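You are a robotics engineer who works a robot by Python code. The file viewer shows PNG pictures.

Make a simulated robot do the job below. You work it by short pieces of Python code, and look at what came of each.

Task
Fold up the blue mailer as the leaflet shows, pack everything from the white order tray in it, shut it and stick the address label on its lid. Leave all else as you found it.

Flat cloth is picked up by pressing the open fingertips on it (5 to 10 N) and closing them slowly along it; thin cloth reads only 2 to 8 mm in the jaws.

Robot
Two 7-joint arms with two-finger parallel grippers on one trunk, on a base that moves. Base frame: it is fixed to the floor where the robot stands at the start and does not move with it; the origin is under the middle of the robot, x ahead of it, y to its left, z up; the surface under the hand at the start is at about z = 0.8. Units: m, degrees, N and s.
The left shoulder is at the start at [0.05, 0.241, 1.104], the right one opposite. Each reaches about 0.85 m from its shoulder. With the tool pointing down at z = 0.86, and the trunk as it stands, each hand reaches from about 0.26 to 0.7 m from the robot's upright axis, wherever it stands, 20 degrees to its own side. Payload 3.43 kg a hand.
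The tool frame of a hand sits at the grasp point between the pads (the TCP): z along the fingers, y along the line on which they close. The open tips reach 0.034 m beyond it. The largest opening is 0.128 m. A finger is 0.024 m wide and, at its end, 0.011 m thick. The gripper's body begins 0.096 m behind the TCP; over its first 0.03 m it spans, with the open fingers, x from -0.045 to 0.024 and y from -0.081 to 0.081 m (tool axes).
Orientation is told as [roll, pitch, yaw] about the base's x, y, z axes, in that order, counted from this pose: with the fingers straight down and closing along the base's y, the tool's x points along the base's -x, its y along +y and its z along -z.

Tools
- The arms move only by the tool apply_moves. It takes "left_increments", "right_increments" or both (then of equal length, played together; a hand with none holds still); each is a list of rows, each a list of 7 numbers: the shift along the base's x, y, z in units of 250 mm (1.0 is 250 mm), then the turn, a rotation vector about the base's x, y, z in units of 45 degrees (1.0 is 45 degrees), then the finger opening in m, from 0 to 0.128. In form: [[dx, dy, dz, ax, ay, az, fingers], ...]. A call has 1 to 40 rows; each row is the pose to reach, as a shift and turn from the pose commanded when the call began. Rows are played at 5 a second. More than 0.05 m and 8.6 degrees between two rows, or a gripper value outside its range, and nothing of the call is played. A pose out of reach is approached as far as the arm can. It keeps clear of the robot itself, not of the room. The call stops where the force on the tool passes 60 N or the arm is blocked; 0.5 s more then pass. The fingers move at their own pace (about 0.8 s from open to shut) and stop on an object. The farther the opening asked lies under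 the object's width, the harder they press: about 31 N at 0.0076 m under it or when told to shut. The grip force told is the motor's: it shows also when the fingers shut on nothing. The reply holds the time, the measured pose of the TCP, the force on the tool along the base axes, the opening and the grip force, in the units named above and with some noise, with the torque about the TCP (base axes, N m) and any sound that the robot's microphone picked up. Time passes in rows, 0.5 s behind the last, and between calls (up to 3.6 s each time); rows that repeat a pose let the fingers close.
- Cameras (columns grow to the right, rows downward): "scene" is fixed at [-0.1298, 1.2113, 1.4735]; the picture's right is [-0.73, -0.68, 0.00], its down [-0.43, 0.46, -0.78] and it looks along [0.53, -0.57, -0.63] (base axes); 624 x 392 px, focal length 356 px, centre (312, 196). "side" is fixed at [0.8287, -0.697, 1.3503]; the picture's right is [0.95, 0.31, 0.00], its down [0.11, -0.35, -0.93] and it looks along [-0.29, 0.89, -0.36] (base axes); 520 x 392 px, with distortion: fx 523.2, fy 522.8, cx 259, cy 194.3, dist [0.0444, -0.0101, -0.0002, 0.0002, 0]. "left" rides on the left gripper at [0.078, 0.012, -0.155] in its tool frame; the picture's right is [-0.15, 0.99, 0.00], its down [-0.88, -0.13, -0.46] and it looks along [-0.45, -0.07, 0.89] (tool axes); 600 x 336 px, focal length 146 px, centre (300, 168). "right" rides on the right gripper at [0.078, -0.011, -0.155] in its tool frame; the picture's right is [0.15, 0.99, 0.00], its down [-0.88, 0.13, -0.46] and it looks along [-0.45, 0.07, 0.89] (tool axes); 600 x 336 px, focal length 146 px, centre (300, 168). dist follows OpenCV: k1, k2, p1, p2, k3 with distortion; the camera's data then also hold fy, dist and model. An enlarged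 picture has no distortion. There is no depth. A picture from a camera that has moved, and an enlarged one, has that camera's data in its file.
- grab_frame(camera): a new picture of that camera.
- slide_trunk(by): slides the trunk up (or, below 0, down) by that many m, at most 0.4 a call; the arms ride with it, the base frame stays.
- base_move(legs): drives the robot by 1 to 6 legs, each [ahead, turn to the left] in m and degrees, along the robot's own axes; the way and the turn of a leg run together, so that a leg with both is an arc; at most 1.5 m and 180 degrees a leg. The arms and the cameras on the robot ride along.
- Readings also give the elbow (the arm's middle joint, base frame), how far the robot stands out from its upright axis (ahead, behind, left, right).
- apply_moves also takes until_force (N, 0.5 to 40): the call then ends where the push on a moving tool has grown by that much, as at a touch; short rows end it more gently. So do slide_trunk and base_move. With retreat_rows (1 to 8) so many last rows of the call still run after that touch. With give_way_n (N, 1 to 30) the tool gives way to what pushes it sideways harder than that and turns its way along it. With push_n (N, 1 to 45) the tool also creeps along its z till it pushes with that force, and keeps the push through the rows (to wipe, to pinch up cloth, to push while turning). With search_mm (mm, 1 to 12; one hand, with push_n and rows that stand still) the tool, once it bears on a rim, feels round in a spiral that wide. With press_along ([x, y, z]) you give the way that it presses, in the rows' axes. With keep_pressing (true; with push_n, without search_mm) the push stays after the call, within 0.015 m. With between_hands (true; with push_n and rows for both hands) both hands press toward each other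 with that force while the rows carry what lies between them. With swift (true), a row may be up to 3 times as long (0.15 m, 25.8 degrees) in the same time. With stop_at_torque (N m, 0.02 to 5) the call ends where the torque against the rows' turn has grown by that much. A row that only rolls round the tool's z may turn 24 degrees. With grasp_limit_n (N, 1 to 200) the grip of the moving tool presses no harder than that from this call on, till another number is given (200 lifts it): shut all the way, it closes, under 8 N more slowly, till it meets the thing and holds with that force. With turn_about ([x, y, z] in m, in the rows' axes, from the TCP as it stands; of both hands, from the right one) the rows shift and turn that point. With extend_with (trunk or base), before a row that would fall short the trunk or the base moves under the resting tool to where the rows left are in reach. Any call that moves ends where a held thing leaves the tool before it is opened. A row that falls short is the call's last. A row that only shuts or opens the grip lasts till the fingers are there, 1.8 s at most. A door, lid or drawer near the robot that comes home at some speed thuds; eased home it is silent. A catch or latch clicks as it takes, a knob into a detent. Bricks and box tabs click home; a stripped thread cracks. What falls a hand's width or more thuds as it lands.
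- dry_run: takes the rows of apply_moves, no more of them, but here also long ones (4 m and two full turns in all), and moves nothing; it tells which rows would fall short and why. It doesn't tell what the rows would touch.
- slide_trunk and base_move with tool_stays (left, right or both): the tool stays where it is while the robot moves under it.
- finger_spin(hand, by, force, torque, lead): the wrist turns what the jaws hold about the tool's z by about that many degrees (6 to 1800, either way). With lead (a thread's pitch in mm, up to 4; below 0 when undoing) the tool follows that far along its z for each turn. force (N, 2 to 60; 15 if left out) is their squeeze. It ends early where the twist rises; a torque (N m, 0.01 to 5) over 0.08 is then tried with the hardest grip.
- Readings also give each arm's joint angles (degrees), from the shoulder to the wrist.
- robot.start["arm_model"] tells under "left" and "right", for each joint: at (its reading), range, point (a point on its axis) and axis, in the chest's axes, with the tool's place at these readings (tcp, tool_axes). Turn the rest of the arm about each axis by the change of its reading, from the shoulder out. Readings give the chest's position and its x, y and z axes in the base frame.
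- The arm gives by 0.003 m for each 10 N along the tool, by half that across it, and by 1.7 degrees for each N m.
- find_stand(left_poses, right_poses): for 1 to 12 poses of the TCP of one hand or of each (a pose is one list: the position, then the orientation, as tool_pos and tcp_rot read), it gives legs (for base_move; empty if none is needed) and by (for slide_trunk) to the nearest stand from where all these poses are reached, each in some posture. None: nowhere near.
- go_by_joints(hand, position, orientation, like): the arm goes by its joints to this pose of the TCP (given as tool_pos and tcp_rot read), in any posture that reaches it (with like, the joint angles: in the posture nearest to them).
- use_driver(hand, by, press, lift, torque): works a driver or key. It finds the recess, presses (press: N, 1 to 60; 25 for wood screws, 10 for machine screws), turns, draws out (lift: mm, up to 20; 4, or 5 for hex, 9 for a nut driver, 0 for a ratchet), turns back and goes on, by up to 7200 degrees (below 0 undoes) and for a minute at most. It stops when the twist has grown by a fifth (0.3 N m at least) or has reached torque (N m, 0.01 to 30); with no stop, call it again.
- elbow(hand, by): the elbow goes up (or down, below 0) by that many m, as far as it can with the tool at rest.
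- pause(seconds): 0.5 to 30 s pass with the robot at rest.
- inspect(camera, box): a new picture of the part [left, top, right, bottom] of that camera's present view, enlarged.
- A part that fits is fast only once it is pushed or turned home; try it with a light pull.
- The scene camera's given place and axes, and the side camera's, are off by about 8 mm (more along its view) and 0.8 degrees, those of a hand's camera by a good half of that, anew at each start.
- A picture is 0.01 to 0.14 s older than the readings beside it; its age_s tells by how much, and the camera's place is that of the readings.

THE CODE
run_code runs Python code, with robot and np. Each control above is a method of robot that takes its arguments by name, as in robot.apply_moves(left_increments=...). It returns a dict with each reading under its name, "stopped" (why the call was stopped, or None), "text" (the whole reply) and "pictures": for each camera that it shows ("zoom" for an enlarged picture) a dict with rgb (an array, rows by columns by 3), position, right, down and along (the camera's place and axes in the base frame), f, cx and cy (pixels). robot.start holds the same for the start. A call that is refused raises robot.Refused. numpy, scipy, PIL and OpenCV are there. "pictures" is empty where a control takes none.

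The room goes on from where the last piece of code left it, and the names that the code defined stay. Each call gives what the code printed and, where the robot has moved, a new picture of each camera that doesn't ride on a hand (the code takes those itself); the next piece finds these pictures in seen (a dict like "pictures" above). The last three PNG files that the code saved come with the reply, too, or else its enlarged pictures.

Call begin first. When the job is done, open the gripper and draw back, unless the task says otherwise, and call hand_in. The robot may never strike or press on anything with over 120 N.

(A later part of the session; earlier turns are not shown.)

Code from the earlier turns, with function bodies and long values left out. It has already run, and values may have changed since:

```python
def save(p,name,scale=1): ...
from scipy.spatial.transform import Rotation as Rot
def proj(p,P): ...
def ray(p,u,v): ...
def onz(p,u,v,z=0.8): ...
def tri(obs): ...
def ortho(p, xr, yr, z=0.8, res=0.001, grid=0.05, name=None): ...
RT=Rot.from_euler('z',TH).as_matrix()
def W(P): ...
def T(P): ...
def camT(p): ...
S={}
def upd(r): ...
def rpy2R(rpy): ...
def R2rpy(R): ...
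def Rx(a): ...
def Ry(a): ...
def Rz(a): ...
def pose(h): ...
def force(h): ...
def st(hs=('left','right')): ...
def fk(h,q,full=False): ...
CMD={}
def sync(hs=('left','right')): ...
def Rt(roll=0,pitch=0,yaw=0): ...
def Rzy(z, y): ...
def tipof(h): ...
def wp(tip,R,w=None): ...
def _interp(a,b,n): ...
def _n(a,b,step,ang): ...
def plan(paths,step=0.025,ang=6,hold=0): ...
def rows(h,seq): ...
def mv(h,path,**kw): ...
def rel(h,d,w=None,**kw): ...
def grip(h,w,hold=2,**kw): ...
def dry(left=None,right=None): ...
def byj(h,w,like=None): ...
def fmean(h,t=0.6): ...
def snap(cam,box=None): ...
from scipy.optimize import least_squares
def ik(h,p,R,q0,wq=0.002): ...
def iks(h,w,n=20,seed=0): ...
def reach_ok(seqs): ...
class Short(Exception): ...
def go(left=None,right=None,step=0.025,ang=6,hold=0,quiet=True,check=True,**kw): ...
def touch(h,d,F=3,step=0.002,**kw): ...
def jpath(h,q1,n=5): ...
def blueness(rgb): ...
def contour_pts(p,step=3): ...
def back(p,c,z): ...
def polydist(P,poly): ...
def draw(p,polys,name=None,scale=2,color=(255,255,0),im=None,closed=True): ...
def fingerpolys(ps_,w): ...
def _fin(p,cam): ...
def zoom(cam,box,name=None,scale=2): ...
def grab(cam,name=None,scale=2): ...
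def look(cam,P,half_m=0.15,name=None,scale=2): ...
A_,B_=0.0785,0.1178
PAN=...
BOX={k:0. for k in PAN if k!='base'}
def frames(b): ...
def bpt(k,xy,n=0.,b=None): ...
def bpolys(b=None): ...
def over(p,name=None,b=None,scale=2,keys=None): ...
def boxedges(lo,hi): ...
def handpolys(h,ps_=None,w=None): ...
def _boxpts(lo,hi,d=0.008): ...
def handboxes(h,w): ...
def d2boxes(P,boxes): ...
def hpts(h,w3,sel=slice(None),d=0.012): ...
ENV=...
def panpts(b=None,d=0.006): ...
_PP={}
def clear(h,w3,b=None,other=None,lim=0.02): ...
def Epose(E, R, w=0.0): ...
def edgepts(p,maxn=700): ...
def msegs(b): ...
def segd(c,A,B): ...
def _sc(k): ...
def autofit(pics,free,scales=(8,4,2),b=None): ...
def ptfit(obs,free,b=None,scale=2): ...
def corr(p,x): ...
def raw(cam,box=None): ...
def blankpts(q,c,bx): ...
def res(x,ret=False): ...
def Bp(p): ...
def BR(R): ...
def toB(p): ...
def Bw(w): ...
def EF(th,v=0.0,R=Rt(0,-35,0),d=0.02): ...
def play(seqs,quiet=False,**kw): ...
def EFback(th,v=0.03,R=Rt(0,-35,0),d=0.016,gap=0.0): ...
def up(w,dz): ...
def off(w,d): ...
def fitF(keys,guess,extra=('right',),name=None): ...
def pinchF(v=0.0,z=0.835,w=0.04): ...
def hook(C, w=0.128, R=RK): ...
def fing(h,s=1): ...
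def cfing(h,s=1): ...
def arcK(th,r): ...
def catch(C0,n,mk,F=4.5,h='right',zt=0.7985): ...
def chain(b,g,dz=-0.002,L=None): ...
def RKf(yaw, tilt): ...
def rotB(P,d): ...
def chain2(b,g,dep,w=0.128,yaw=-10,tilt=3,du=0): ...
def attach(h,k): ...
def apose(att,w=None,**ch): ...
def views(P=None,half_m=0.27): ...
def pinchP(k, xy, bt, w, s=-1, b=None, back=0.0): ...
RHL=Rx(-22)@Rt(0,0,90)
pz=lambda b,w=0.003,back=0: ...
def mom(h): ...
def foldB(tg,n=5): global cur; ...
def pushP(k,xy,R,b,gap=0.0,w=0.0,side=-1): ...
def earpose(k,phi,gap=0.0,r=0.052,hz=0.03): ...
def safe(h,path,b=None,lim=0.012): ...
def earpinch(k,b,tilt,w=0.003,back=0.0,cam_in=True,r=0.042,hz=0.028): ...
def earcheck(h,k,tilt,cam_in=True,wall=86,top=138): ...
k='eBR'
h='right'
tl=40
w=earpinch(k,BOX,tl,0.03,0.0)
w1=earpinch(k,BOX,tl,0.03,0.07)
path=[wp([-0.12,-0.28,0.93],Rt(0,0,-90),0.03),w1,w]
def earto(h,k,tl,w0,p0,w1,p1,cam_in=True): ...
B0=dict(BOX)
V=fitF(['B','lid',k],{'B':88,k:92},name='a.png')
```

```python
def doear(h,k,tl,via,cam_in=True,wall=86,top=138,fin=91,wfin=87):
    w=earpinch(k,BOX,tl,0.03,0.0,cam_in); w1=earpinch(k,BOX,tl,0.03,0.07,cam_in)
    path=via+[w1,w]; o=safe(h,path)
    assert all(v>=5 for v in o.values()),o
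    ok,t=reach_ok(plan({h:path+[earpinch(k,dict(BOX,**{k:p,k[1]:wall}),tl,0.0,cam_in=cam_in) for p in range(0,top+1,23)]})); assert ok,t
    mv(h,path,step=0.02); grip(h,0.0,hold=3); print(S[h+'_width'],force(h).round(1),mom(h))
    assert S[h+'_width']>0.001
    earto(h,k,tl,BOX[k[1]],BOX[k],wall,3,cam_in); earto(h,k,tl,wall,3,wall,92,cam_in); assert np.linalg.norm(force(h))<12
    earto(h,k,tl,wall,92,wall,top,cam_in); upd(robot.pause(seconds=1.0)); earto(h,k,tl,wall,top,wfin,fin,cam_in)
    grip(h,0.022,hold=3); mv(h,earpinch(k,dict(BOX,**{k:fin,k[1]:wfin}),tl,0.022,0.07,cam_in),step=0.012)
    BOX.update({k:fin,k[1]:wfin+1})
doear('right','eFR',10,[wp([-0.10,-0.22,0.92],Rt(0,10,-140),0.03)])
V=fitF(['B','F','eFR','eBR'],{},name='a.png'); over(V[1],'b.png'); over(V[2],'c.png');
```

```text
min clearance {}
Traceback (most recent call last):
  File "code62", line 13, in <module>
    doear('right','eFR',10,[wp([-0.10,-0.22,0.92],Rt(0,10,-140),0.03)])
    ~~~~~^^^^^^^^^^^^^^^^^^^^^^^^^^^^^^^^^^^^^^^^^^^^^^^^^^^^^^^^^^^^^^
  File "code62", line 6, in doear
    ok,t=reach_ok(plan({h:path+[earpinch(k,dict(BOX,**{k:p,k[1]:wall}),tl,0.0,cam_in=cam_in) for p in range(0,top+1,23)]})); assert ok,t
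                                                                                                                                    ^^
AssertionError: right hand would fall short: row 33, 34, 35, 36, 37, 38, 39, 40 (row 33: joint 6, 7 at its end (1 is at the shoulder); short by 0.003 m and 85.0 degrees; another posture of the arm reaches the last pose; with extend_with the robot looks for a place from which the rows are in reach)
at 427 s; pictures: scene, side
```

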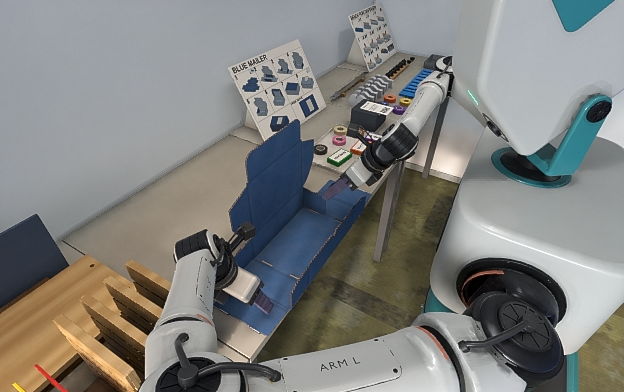

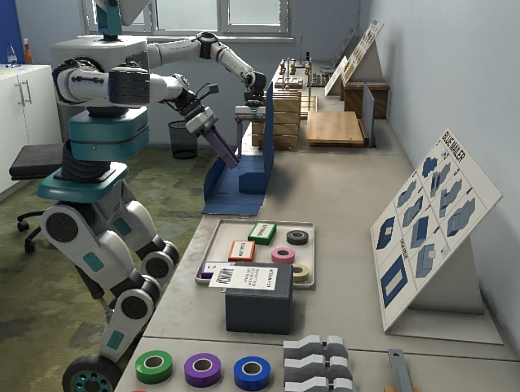

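```python
def rows(h,seq):
    p0,Ra=CMD[h]; out=[]; prev=np.zeros(3)
    for p,R,w in seq:
        rv=Rot.from_matrix(R@Ra.T).as_rotvec(); a=np.linalg.norm(rv)
        if a>1e-6:
            alt=rv*(a-2*np.pi)/a
            if np.linalg.norm(alt-prev)<np.linalg.norm(rv-prev): rv=alt
        prev=rv; out.append([*map(float,RT@(p-p0)/0.25),*map(float,RT@rv/np.radians(45)),float(w)])
    return out
doear('right','eFR',10,[wp([-0.10,-0.22,0.92],Rt(0,10,-140),0.03)])
V=fitF(['B','F','eFR','eBR'],{},name='a.png'); over(V[1],'b.png'); over(V[2],'c.png');
```

```text
min clearance {}
0.002 [-0.9 -1.3  1.4] [0.   0.06 0.07]
eFR 3 86 [-2.4 -0.7  0.3] [-0.12  0.05  0.09] 0.002
eFR 92 86 [-0.8 -3.8  0.4] [-0.12  0.05  0.11] 0.002
eFR 138 86 [-0.9 -5.2  0.3] [-0.16  0.06  0.12] 0.002
eFR 91 87 [-1.1 -3.8  1.5] [0.01 0.11 0.21] 0.002
{'u': -0.046, 'v': -0.0493, 'yaw': 0.3, 'B': 90.1, 'F': 86.1, 'eFR': 92.0, 'eBR': 94.8} med mm 2.0
at 451 s; pictures: scene, side, a.png, b.png, c.png
```

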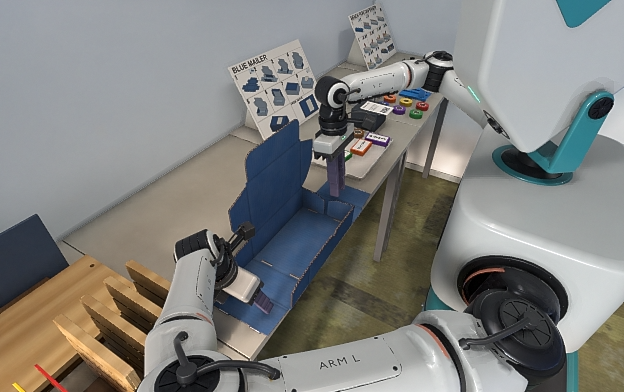

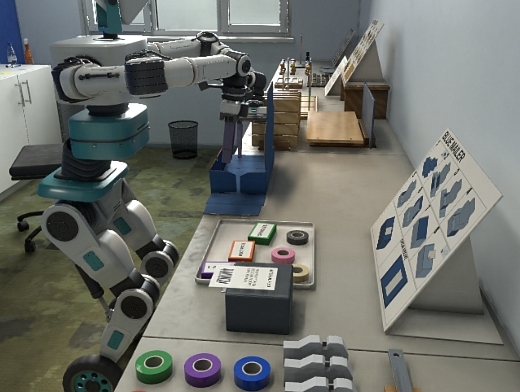

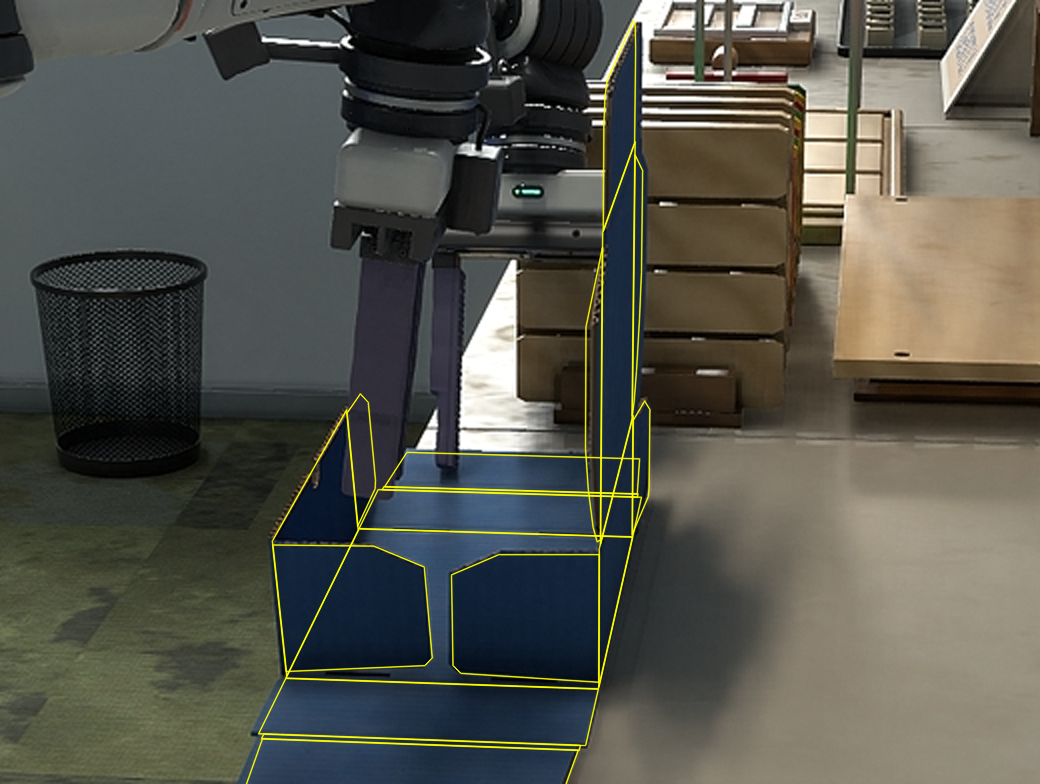

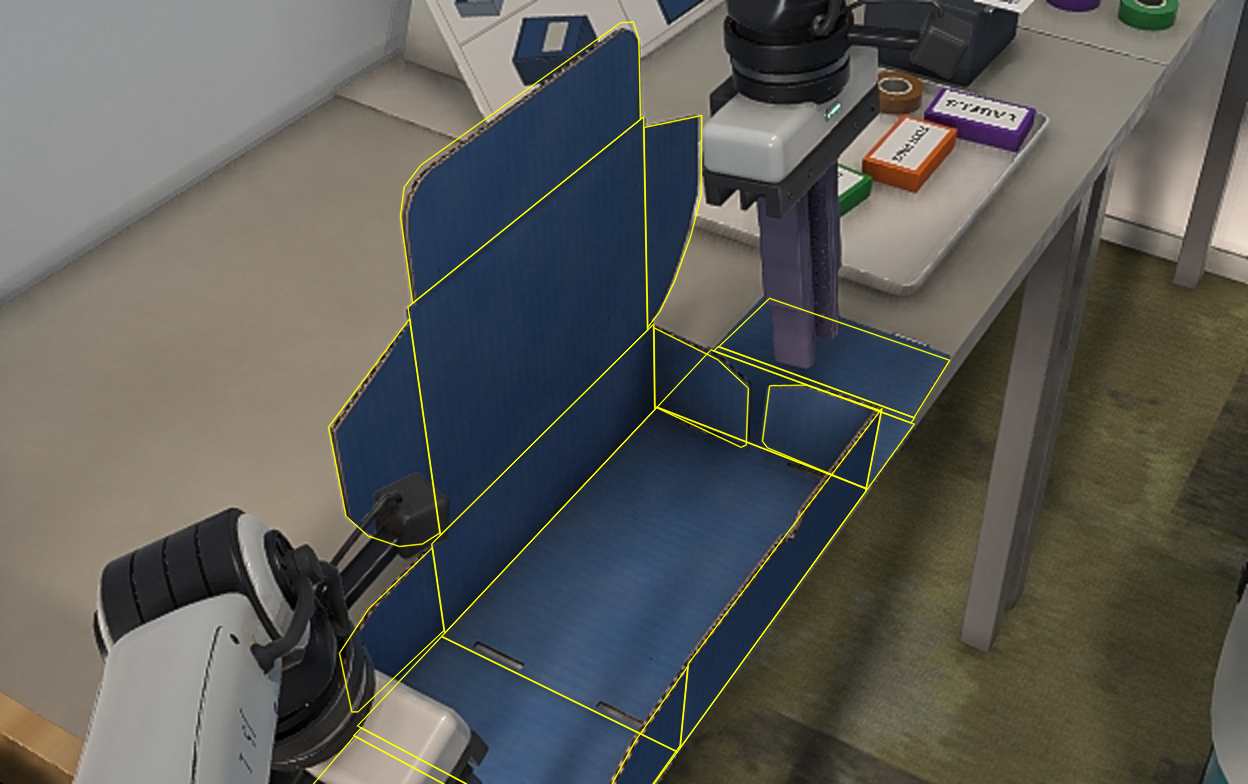

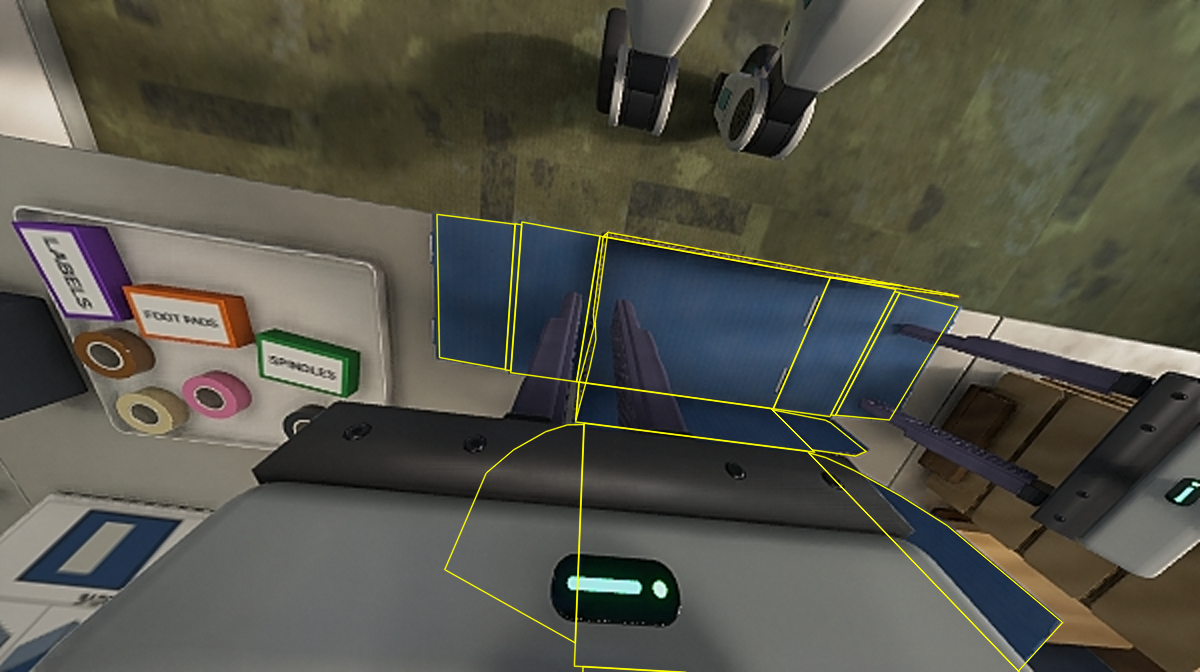

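```python
s0=_fin(robot.start['pictures']['scene'],'scene'); d0=_fin(robot.start['pictures']['side'],'side')
print(tri([(s0,200,298),(d0,252,97)]),tri([(s0,131,261),(d0,300,99)]))
RHR=Rx(22)@Rt(0,0,-90)
wr=Bw(wp([0.005,-0.218,0.808],RHR,0.08))
path=[up(wr,0.11),up(wr,0.01)]; safe('right',path); go(right=path)
touch('right',[0,0,-0.025],4)
CMD['left']=pose('left'); rel('right',[0,0,-0.011]); print(fmean('right'))
rel('left',[0,0,0.10])
V=fitF(['B','F'],{},extra=('right','left'),name='a.png')
earcheck('left','eBL',36); earcheck('left','eFL',10)
```

```text
(array([-0.0614339 ,  0.30006128,  0.99359627]), [0.004393547142644726, 0.004393547142644567]) (array([0.10897455, 0.30263992, 0.98630664]), [0.00727646365185682, 0.007276463651856773])
min clearance {}
touch tip [-0.0375 -0.2663  0.8061] F [-0.1 -0.8  2.1]
(array([-0.03750839, -0.26622964,  0.80574292]), array([-3.42237235, -0.69811713, 19.3       ]))
{'u': -0.0453, 'v': -0.0518, 'yaw': 0.1, 'B': 90.0, 'F': 85.9} med mm 2.5
0 {'eBL.f': 1} [ 5. 36. 93.]
30 {'eBL.f': 1} [  4.  34. 123.]
60 {'eBL.f': 1} [  2.  33. 151.]
90 {'eBL.f': 1} [   0.   32. -180.]
115 {'eBL.f': 1} [  -2.   32. -156.]
138 {'B.f': 12, 'eBL.f': 1} [  -4.   33. -134.]
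every row is in reach
0 {'eFL.f': 1} [-4. 10. 89.]
30 {'eFL.f': 1} [-3.  8. 60.]
60 {'eFL.f': 1} [-2.  7. 30.]
90 {'eFL.f': 1} [-0.  6.  0.]
115 {'eFL.f': 1} [  2.   6. -25.]
138 {'F.f': 11, 'eFL.f': 1} [  3.   7. -47.]
every row is in reach
at 461 s; pictures: scene, side, a.png
```

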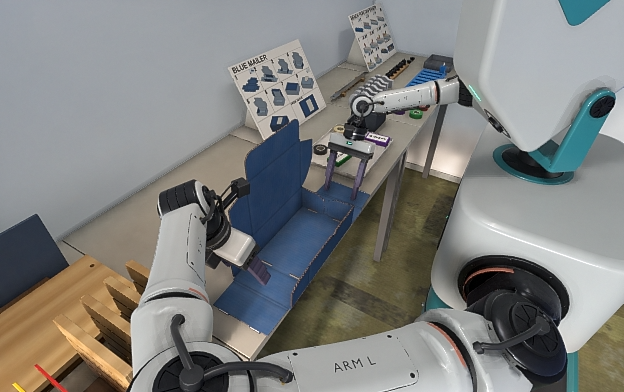

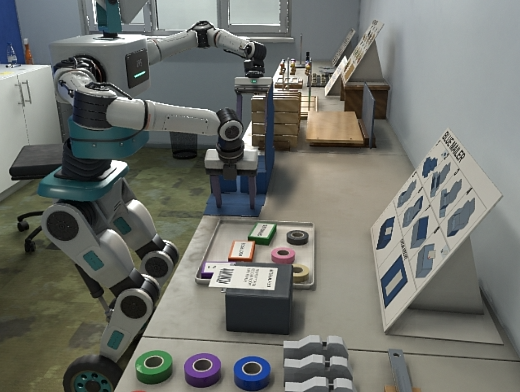

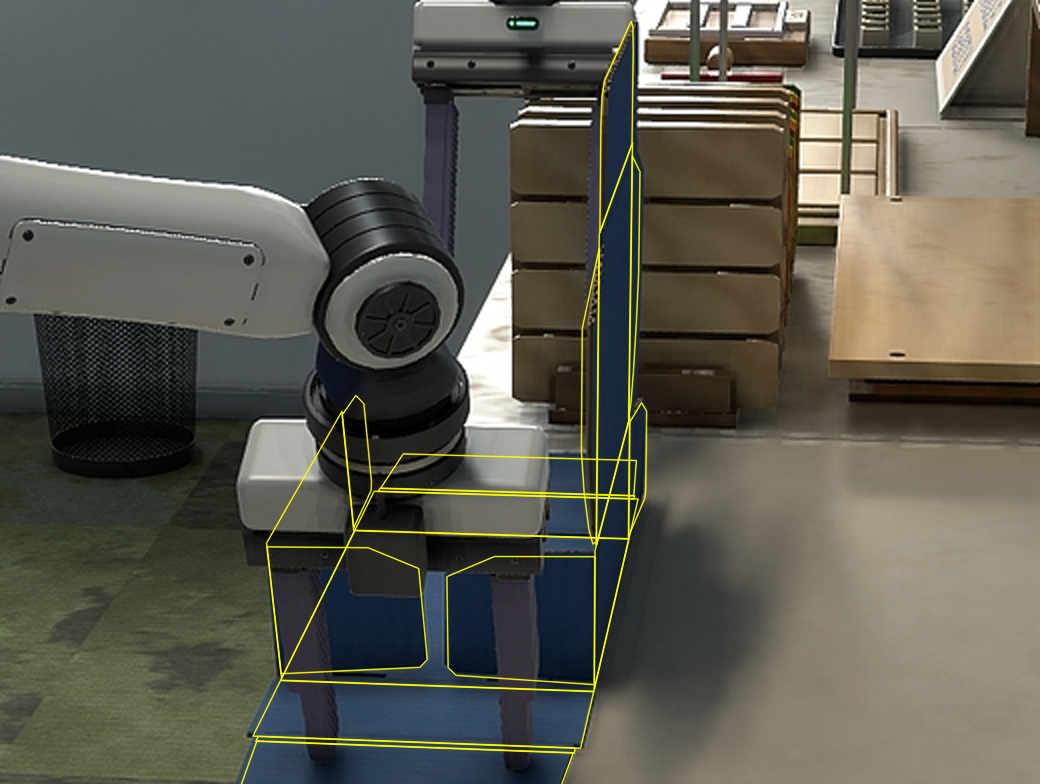

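```python
ENV['wood']=((-0.07,0.302,0.8),(0.12,0.6,0.995))
bb=dict(BOX,B=86,eBL=0)
for tl in(30,33,36): print(tl,clear('left',earpinch('eBL',bb,tl,0.03),bb,lim=0.04))
```

```text
30 {'table': 22, 'B.f': 35, 'eBL.f': 15, 'SL.f': 23, 'spL.f': 33, 'IL.f': 38, 'DL.f': 34, 'DL.BODY': 24}
33 {'table': 22, 'wood': 33, 'B.f': 35, 'eBL.f': 15, 'SL.f': 22, 'spL.f': 33, 'IL.f': 37, 'DL.f': 38, 'DL.BODY': 28}
36 {'table': 21, 'wood': 20, 'B.f': 36, 'eBL.f': 15, 'SL.f': 22, 'spL.f': 33, 'IL.f': 37, 'DL.BODY': 33}
at 461 s; pictures: none, as the robot has not moved
```

```python
earcheck('left','eBL',29)
doear('left','eBL',29,[],fin=90)
V=fitF(['B','F','eBL'],{},extra=('right','left'))
doear('left','eFL',10,[wp([-0.09,0.13,0.92],Rt(0,10,140),0.03)],wfin=89)
V=fitF(['B','F','eBL','eFL','eBR','eFR'],{},extra=('right','left'),name='a.png'); over(V[1],'b.png'); over(V[2],'c.png');
```

```text
0 {'eBL.f': 1} [ 5. 29. 92.]
30 {'eBL.f': 1} [  4.  27. 122.]
60 {'eBL.f': 1} [  2.  26. 151.]
90 {'eBL.f': 1} [   0.   25. -180.]
115 {'eBL.f': 1} [  -2.   25. -156.]
138 {'B.f': 12, 'lid.BODY': 5, 'tuck.BODY': 2, 'eBL.f': 1} [  -3.   26. -133.]
every row is in reach
min clearance {}
0.0022 [ 1.4 -1.5  0.2] [ 0.01 -0.06  0.03]
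eBL 3 86 [2.2 1.5 0.4] [-0.05 -0.11  0.14] 0.0022
eBL 92 86 [1.7 9.4 0.4] [ 0.09 -0.19  0.46] 0.0022
eBL 138 86 [ 3.4 15.3  2.8] [ 0.12 -0.24  0.32] 0.0022
eBL 90 87 [2.3 7.4 0.6] [ 0.12 -0.26  0.34] 0.0022
{'u': -0.0478, 'v': -0.054, 'yaw': 1.0, 'B': 88.0, 'F': 86.2, 'eBL': 65.6} med mm 2.7
min clearance {}
0.0021 [ 1.6  0.2 -0.7] [ 0.02 -0.05  0.04]
eFL 3 86 [ 1.9 -1.2  0.4] [-0.01 -0.05  0.05] 0.0021
eFL 92 86 [-2.4 13.6  3.3] [-0.07  0.29 -0.49] 0.0022
Traceback (most recent call last):
  File "code66", line 5, in <module>
    doear('left','eFL',10,[wp([-0.09,0.13,0.92],Rt(0,10,140),0.03)],wfin=89)
    ~~~~~^^^^^^^^^^^^^^^^^^^^^^^^^^^^^^^^^^^^^^^^^^^^^^^^^^^^^^^^^^^^^^^^^^^
  File "code62", line 9, in doear
    earto(h,k,tl,BOX[k[1]],BOX[k],wall,3,cam_in); earto(h,k,tl,wall,3,wall,92,cam_in); assert np.linalg.norm(force(h))<12
                                                                                              ^^^^^^^^^^^^^^^^^^^^^^^^^^^
AssertionError
at 494 s; pictures: scene, side, 792_zoom.png, 794_zoom.png
```

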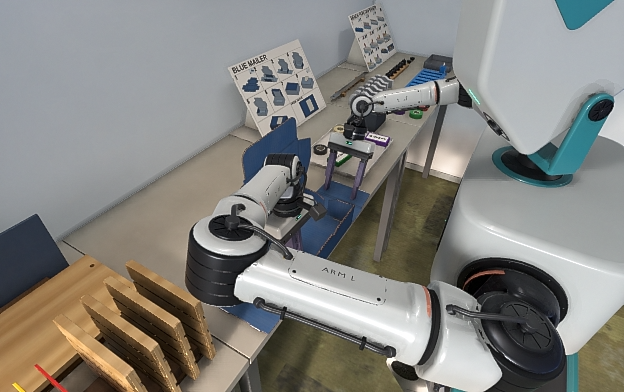

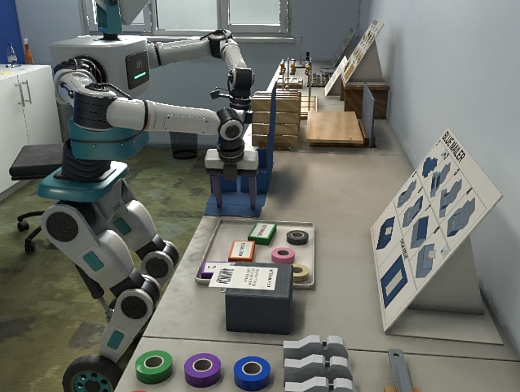

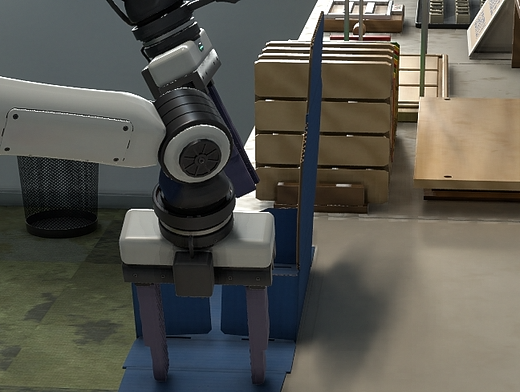

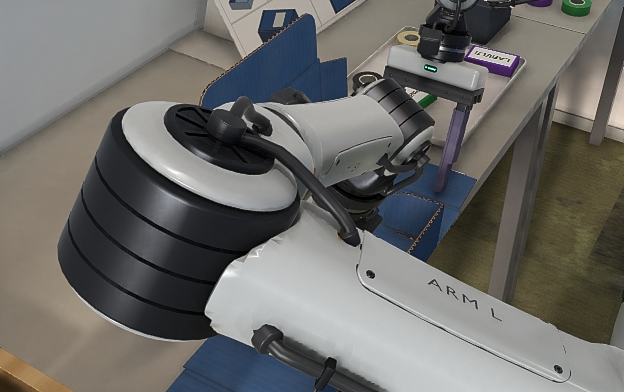

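```python
h='left';k='eFL';tl=10
BOX['v']+=0.005
mv(h,earpinch(k,dict(BOX,eFL=92,F=86),tl,0.0),step=0.002); print(fmean(h)[1].round(1),mom(h),force('right').round(1))
grab('left','a.png');
```

```text
[-3.3  7.2  1.6] [ 0.01  0.27 -0.23] [-0.4 -5.4 20.7]
at 496 s; pictures: scene, side, a.png
```

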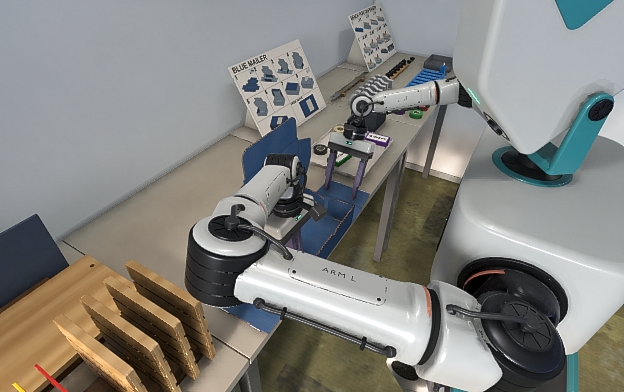

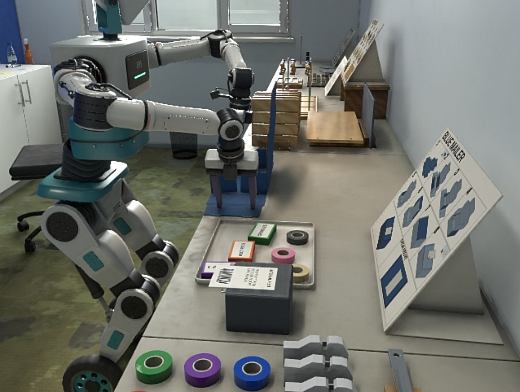

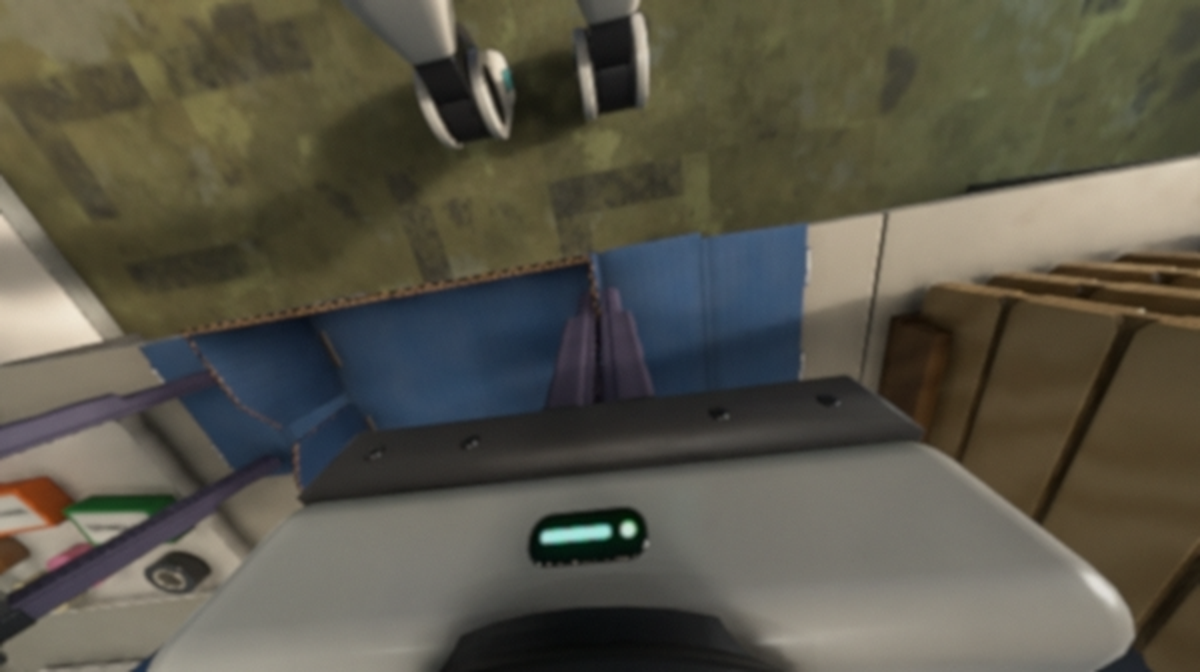

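```python
BOX['v']+=0.003
ep=lambda p,wl=86,w=0.0,back=0: earpinch(k,dict(BOX,eFL=p,F=wl),tl,w,back,r=0.037)
mv(h,ep(92),step=0.002); print(fmean(h)[1].round(1),mom(h))
mv(h,[ep(p) for p in range(98,141,6)],step=0.008,ang=4); print(fmean(h,1.0)[1].round(1),mom(h))
mv(h,[ep(p,86+3*(134-p)/42) for p in range(134,91,-6)],step=0.008,ang=4); print(force(h).round(1),mom(h))
grip(h,0.022,hold=3); mv(h,ep(92,89,0.022,0.08),step=0.012)
mv(h,wp([-0.06,0.06,0.96],Rt(-10,0,30)))
BOX.update(eFL=92,F=88,eBL=88)
V=fitF(['B','F','eBL','eFL','eBR','eFR'],{},extra=('right',),name='a.png'); over(V[2],'b.png'); over(grab('left'),'c.png');
```

```text
[ 1.1 -1.  -0.6] [-0.06 -0.09  0.05]
[0.6 3.9 0.2] [ 0.1  -0.06 -0.04]
[-1.4  0.5 -1.3] [-0.01  0.09 -0.01]
{'u': -0.0453, 'v': -0.0539, 'yaw': 0.5, 'B': 87.5, 'F': 88.2, 'eBL': 79.9, 'eFL': 893.1, 'eBR': 93.4, 'eFR': 91.0} med mm 2.1
at 510 s; pictures: scene, side, a.png, b.png, c.png
```

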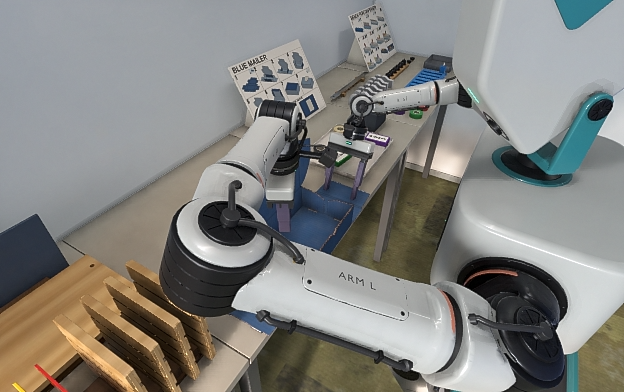

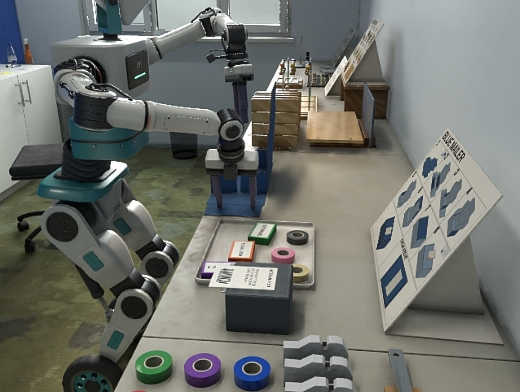

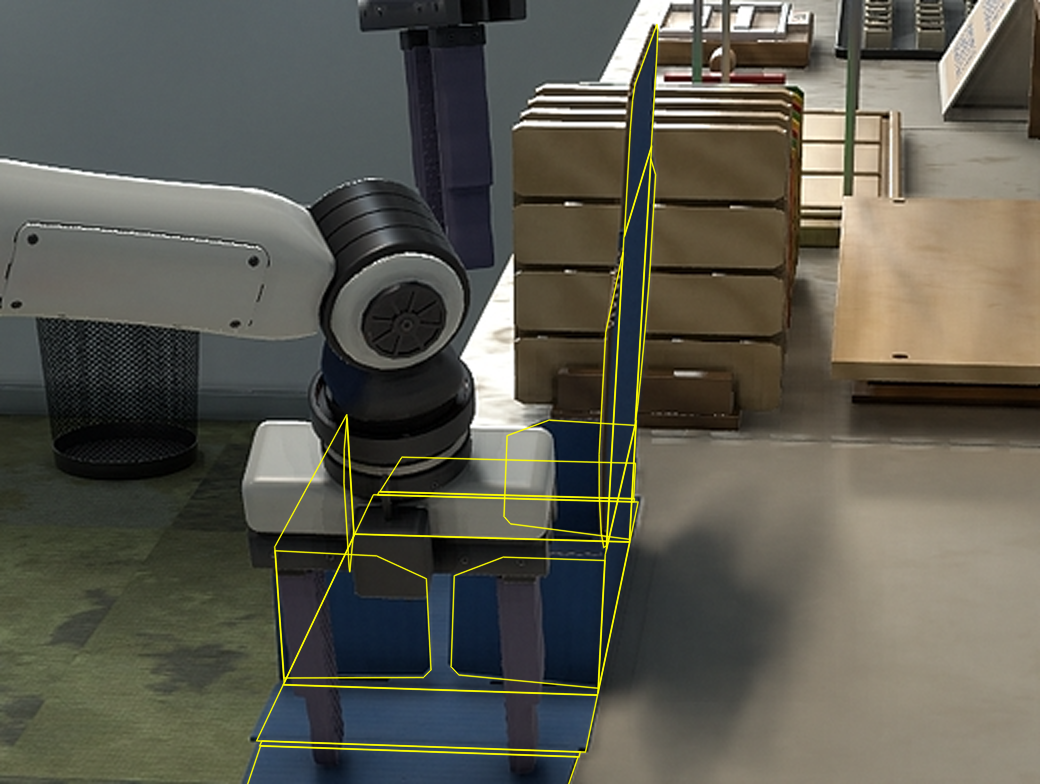

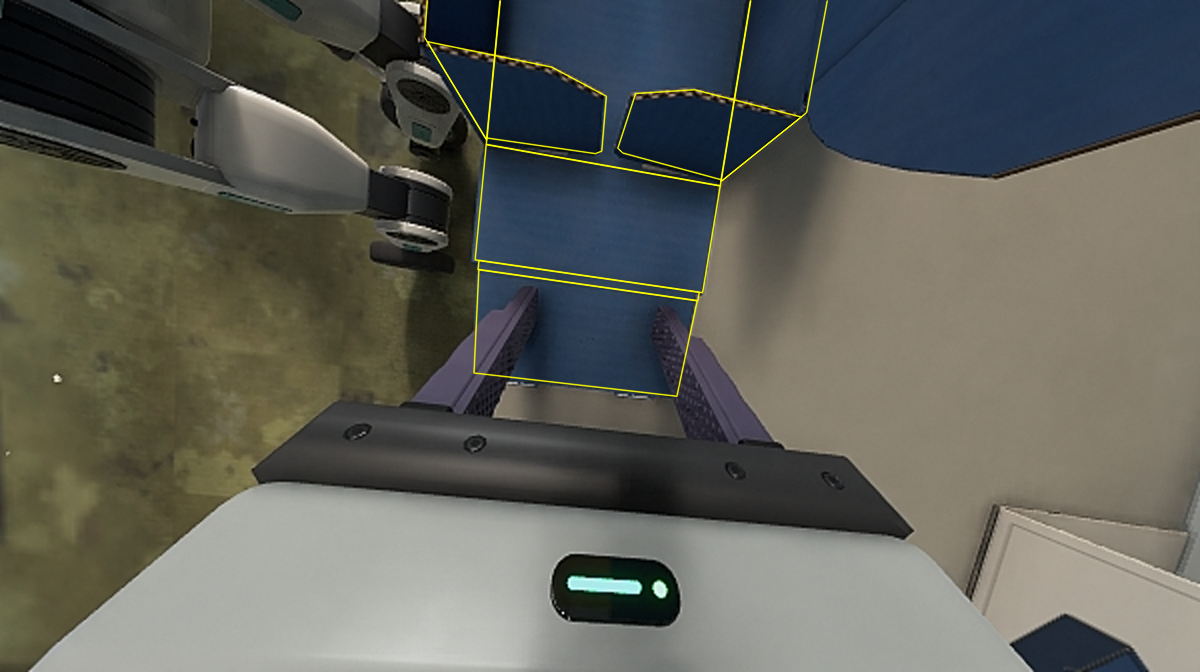

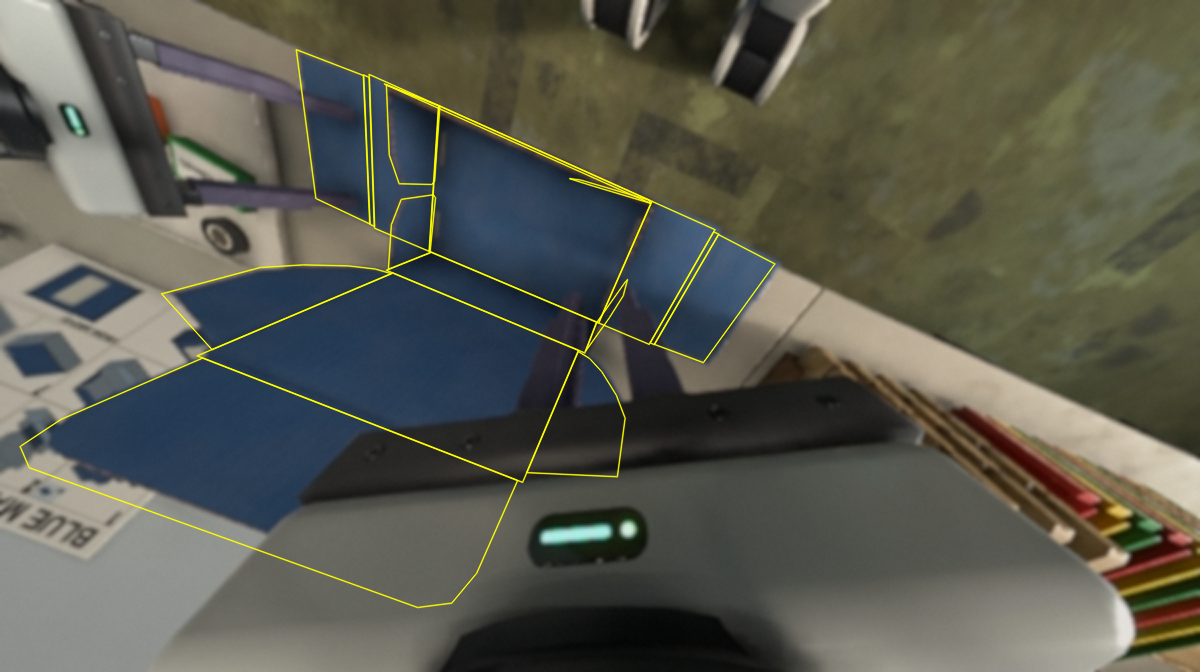

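```python
BOX.update(eFL=92,eBL=90)
def autofit(pics,free,scales=(6,3,1.5),b=None,pw=0.35):
    b=BOX if b is None else b
    E=[edgepts(p) for p in pics]; sc=np.array([_sc(k) for k in free]); x=np.array([b[k] for k in free])/sc; x00=x.copy()
    mm=[1000*((np.array([b['u'],b['v'],0.83])-p['position'])@p['along'])/p['f'] for p in pics]
    def f(dx):
        bb=dict(b); bb.update(zip(free,(x00+dx)*sc)); A,B=msegs(bb); out=[]
        for p,c,k in zip(pics,E,mm):
            ok=(((A-p['position'])@p['along'])>0.02)&(((B-p['position'])@p['along'])>0.02)
            out.append(segd(c,proj(p,A[ok]),proj(p,B[ok]))*abs(k))
        return np.concatenate(out+[np.tile(dx*pw/10,100)])
    dx=np.zeros(len(free))
    for s in scales: dx=least_squares(f,dx,loss='cauchy',f_scale=s,max_nfev=25).x
    b.update(zip(free,map(float,(x00+dx)*sc))); print({k:round(b[k],4 if k in('u','v','z') else 1) for k in free},'med mm %.1f'%np.median(f(dx)[:-100*len(free)]))
go(left=wp([-0.14,0.25,1.03],Rt(0,0,30)))
CMD['right']=pose('right'); rel('right',[0,0,0.12])
path=[wp([-0.10,-0.2,0.96],Rt(0,0,-30),0.128),wp([-0.04,-0.05,0.94],Rt(0,-5,0),0.128)]; safe('right',path); go(right=path)
pa=zoom('right',[150,30,450,200]); V=views()+[pa]
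autofit(V,['u','v','yaw','B','F','lid','eBL','eFL','eBR','eFR']); over(pa,'a.png'); save(pa,'b.png',2); over(V[1],'c.png');
```

```text
!! right off by 0.0137, 0.2 deg
min clearance {}
{'u': -0.0458, 'v': -0.0503, 'yaw': 0.7, 'B': 86.6, 'F': 87.8, 'lid': 0.8, 'eBL': 91.3, 'eFL': 91.1, 'eBR': 91.4, 'eFR': 89.5} med mm 1.8
at 519 s; pictures: scene, side, a.png, b.png, c.png
```

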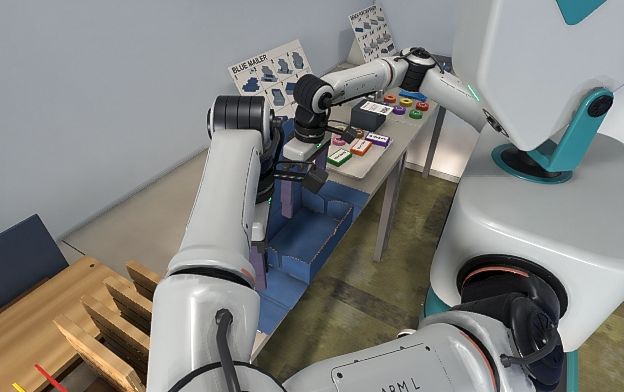

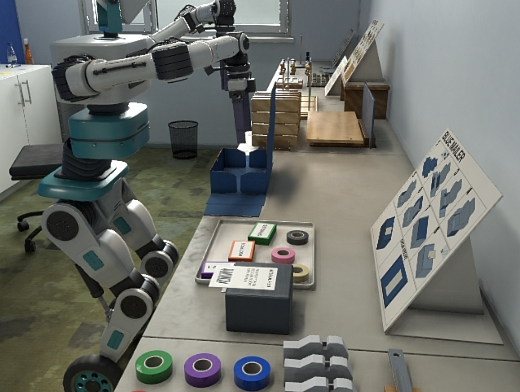

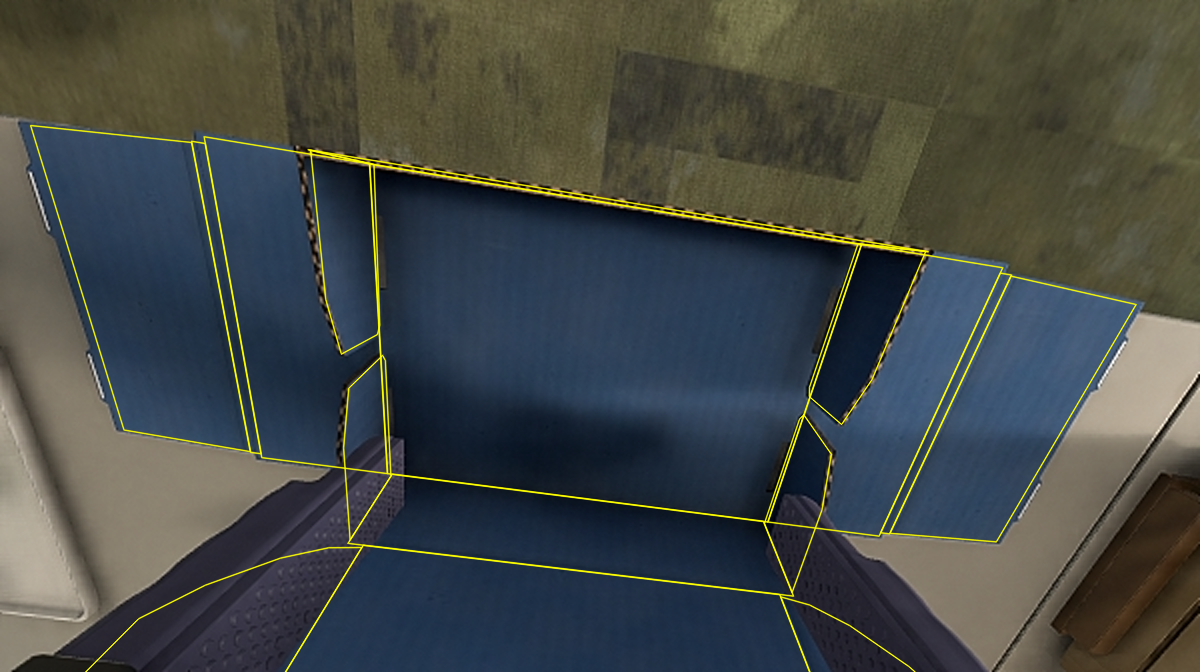

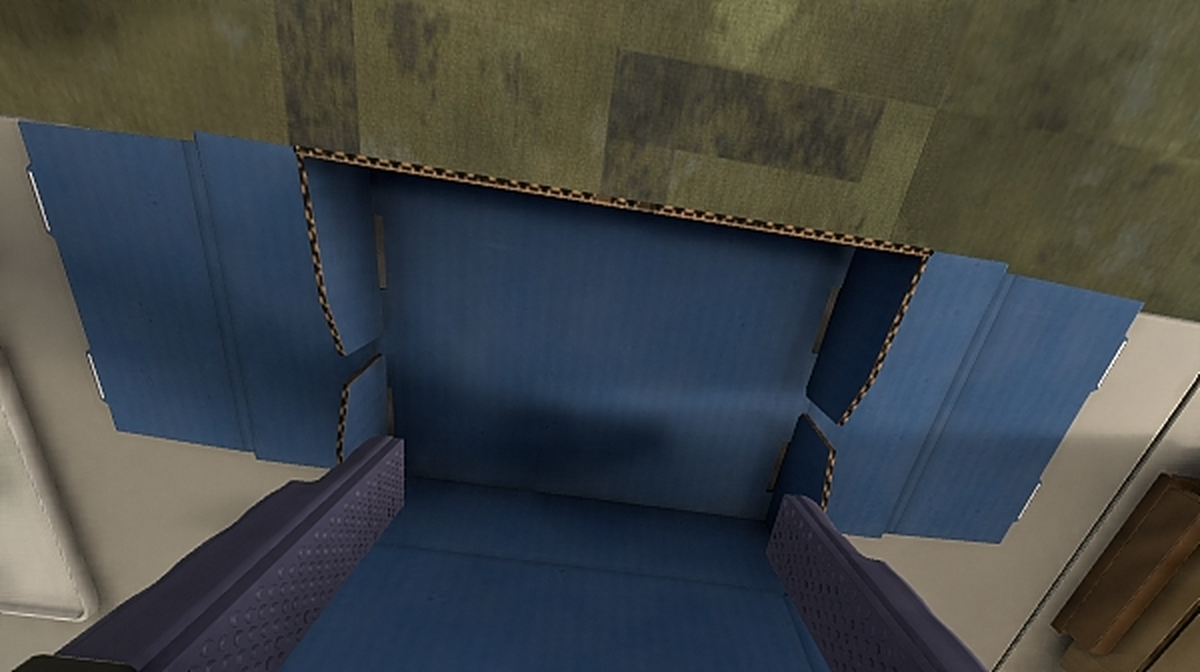

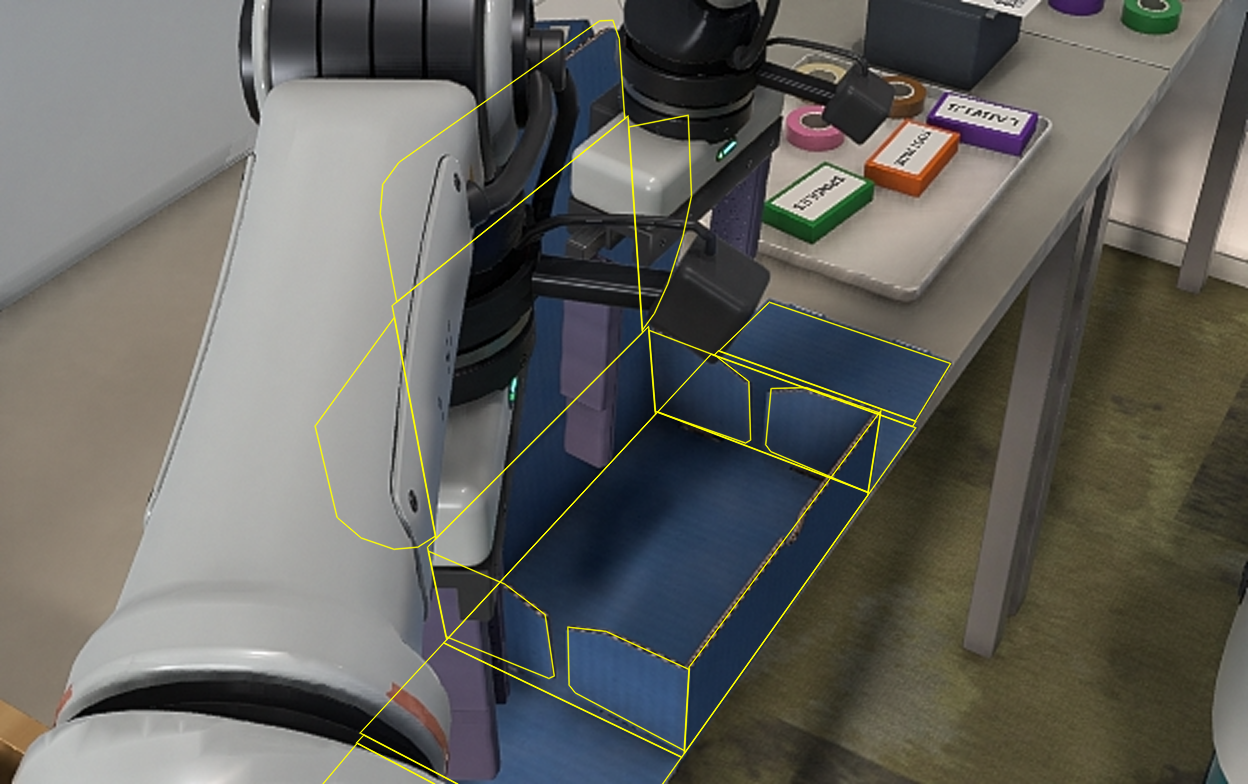

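```python
SV=1.006
for k_,(par,c,d,poly) in list(PAN.items()):
    PAN[k_]=(par,None if c is None else (c[0],c[1]*SV),d,[(a,b*SV) for a,b in poly])
B_=B_*SV; _PP.clear(); SLOTS=[[(a*0.025,s*0.1127),(a*0.057,s*0.1127)] for a in(1,-1) for s in(1,-1)]
autofit(V,['u','v','yaw','B','F'])
w=pinchF(v=-0.03); path=[wp([-0.125,-0.08,0.95],Rt(0,0,-45),0.04),up(w,0.08),w]; safe('right',path); go(right=path)
grip('right',0.0,hold=3); print(S['right_width'],force('right').round(1))
BOX.update(u=-0.073,v=-0.04,yaw=0.0)
go(right=pinchF(v=-0.03,w=0.0),step=0.005,hold=2)
grip('right',0.03,hold=2); rel('right',[0,0,0.09])
go(right=wp([-0.14,-0.26,0.95],Rt(0,0,-40),0.0))
V=fitF(['F','B','lid'],{},extra=())
wl=Bw(wp([0.007,0.055,0.808],RHL,0.055)); path=[up(wl,0.12),up(wl,0.01)]; safe('left',path); go(left=path)
touch('left',[0,0,-0.025],4); rel('left',[0,0,-0.010]); print(fmean('left'))
V=fitF(['F','B','lid'],{},extra=('right',),name='a.png'); over(V[2],'b.png');
```

```text
{'u': -0.0459, 'v': -0.0503, 'yaw': 0.7, 'B': 86.6, 'F': 87.6} med mm 1.8
min clearance {}
0.0026 [-0.5  0.  -0.2]
{'u': -0.0706, 'v': -0.0394, 'yaw': 0.2, 'F': 88.9, 'B': 87.1, 'lid': 0.9} med mm 1.7
min clearance {'DL.BODY': 10, 'lid.BODY': 10}
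touch tip [-0.0652  0.0133  0.8084] F [-0.5  0.6  0.1]
(array([-0.06482819,  0.01320151,  0.80795357]), array([-3.21939169,  4.06515893, 19.4       ]))
{'u': -0.0706, 'v': -0.0428, 'yaw': 0.2, 'F': 90.1, 'B': 86.1, 'lid': 4.3} med mm 2.5
at 539 s; pictures: scene, side, a.png, b.png
```

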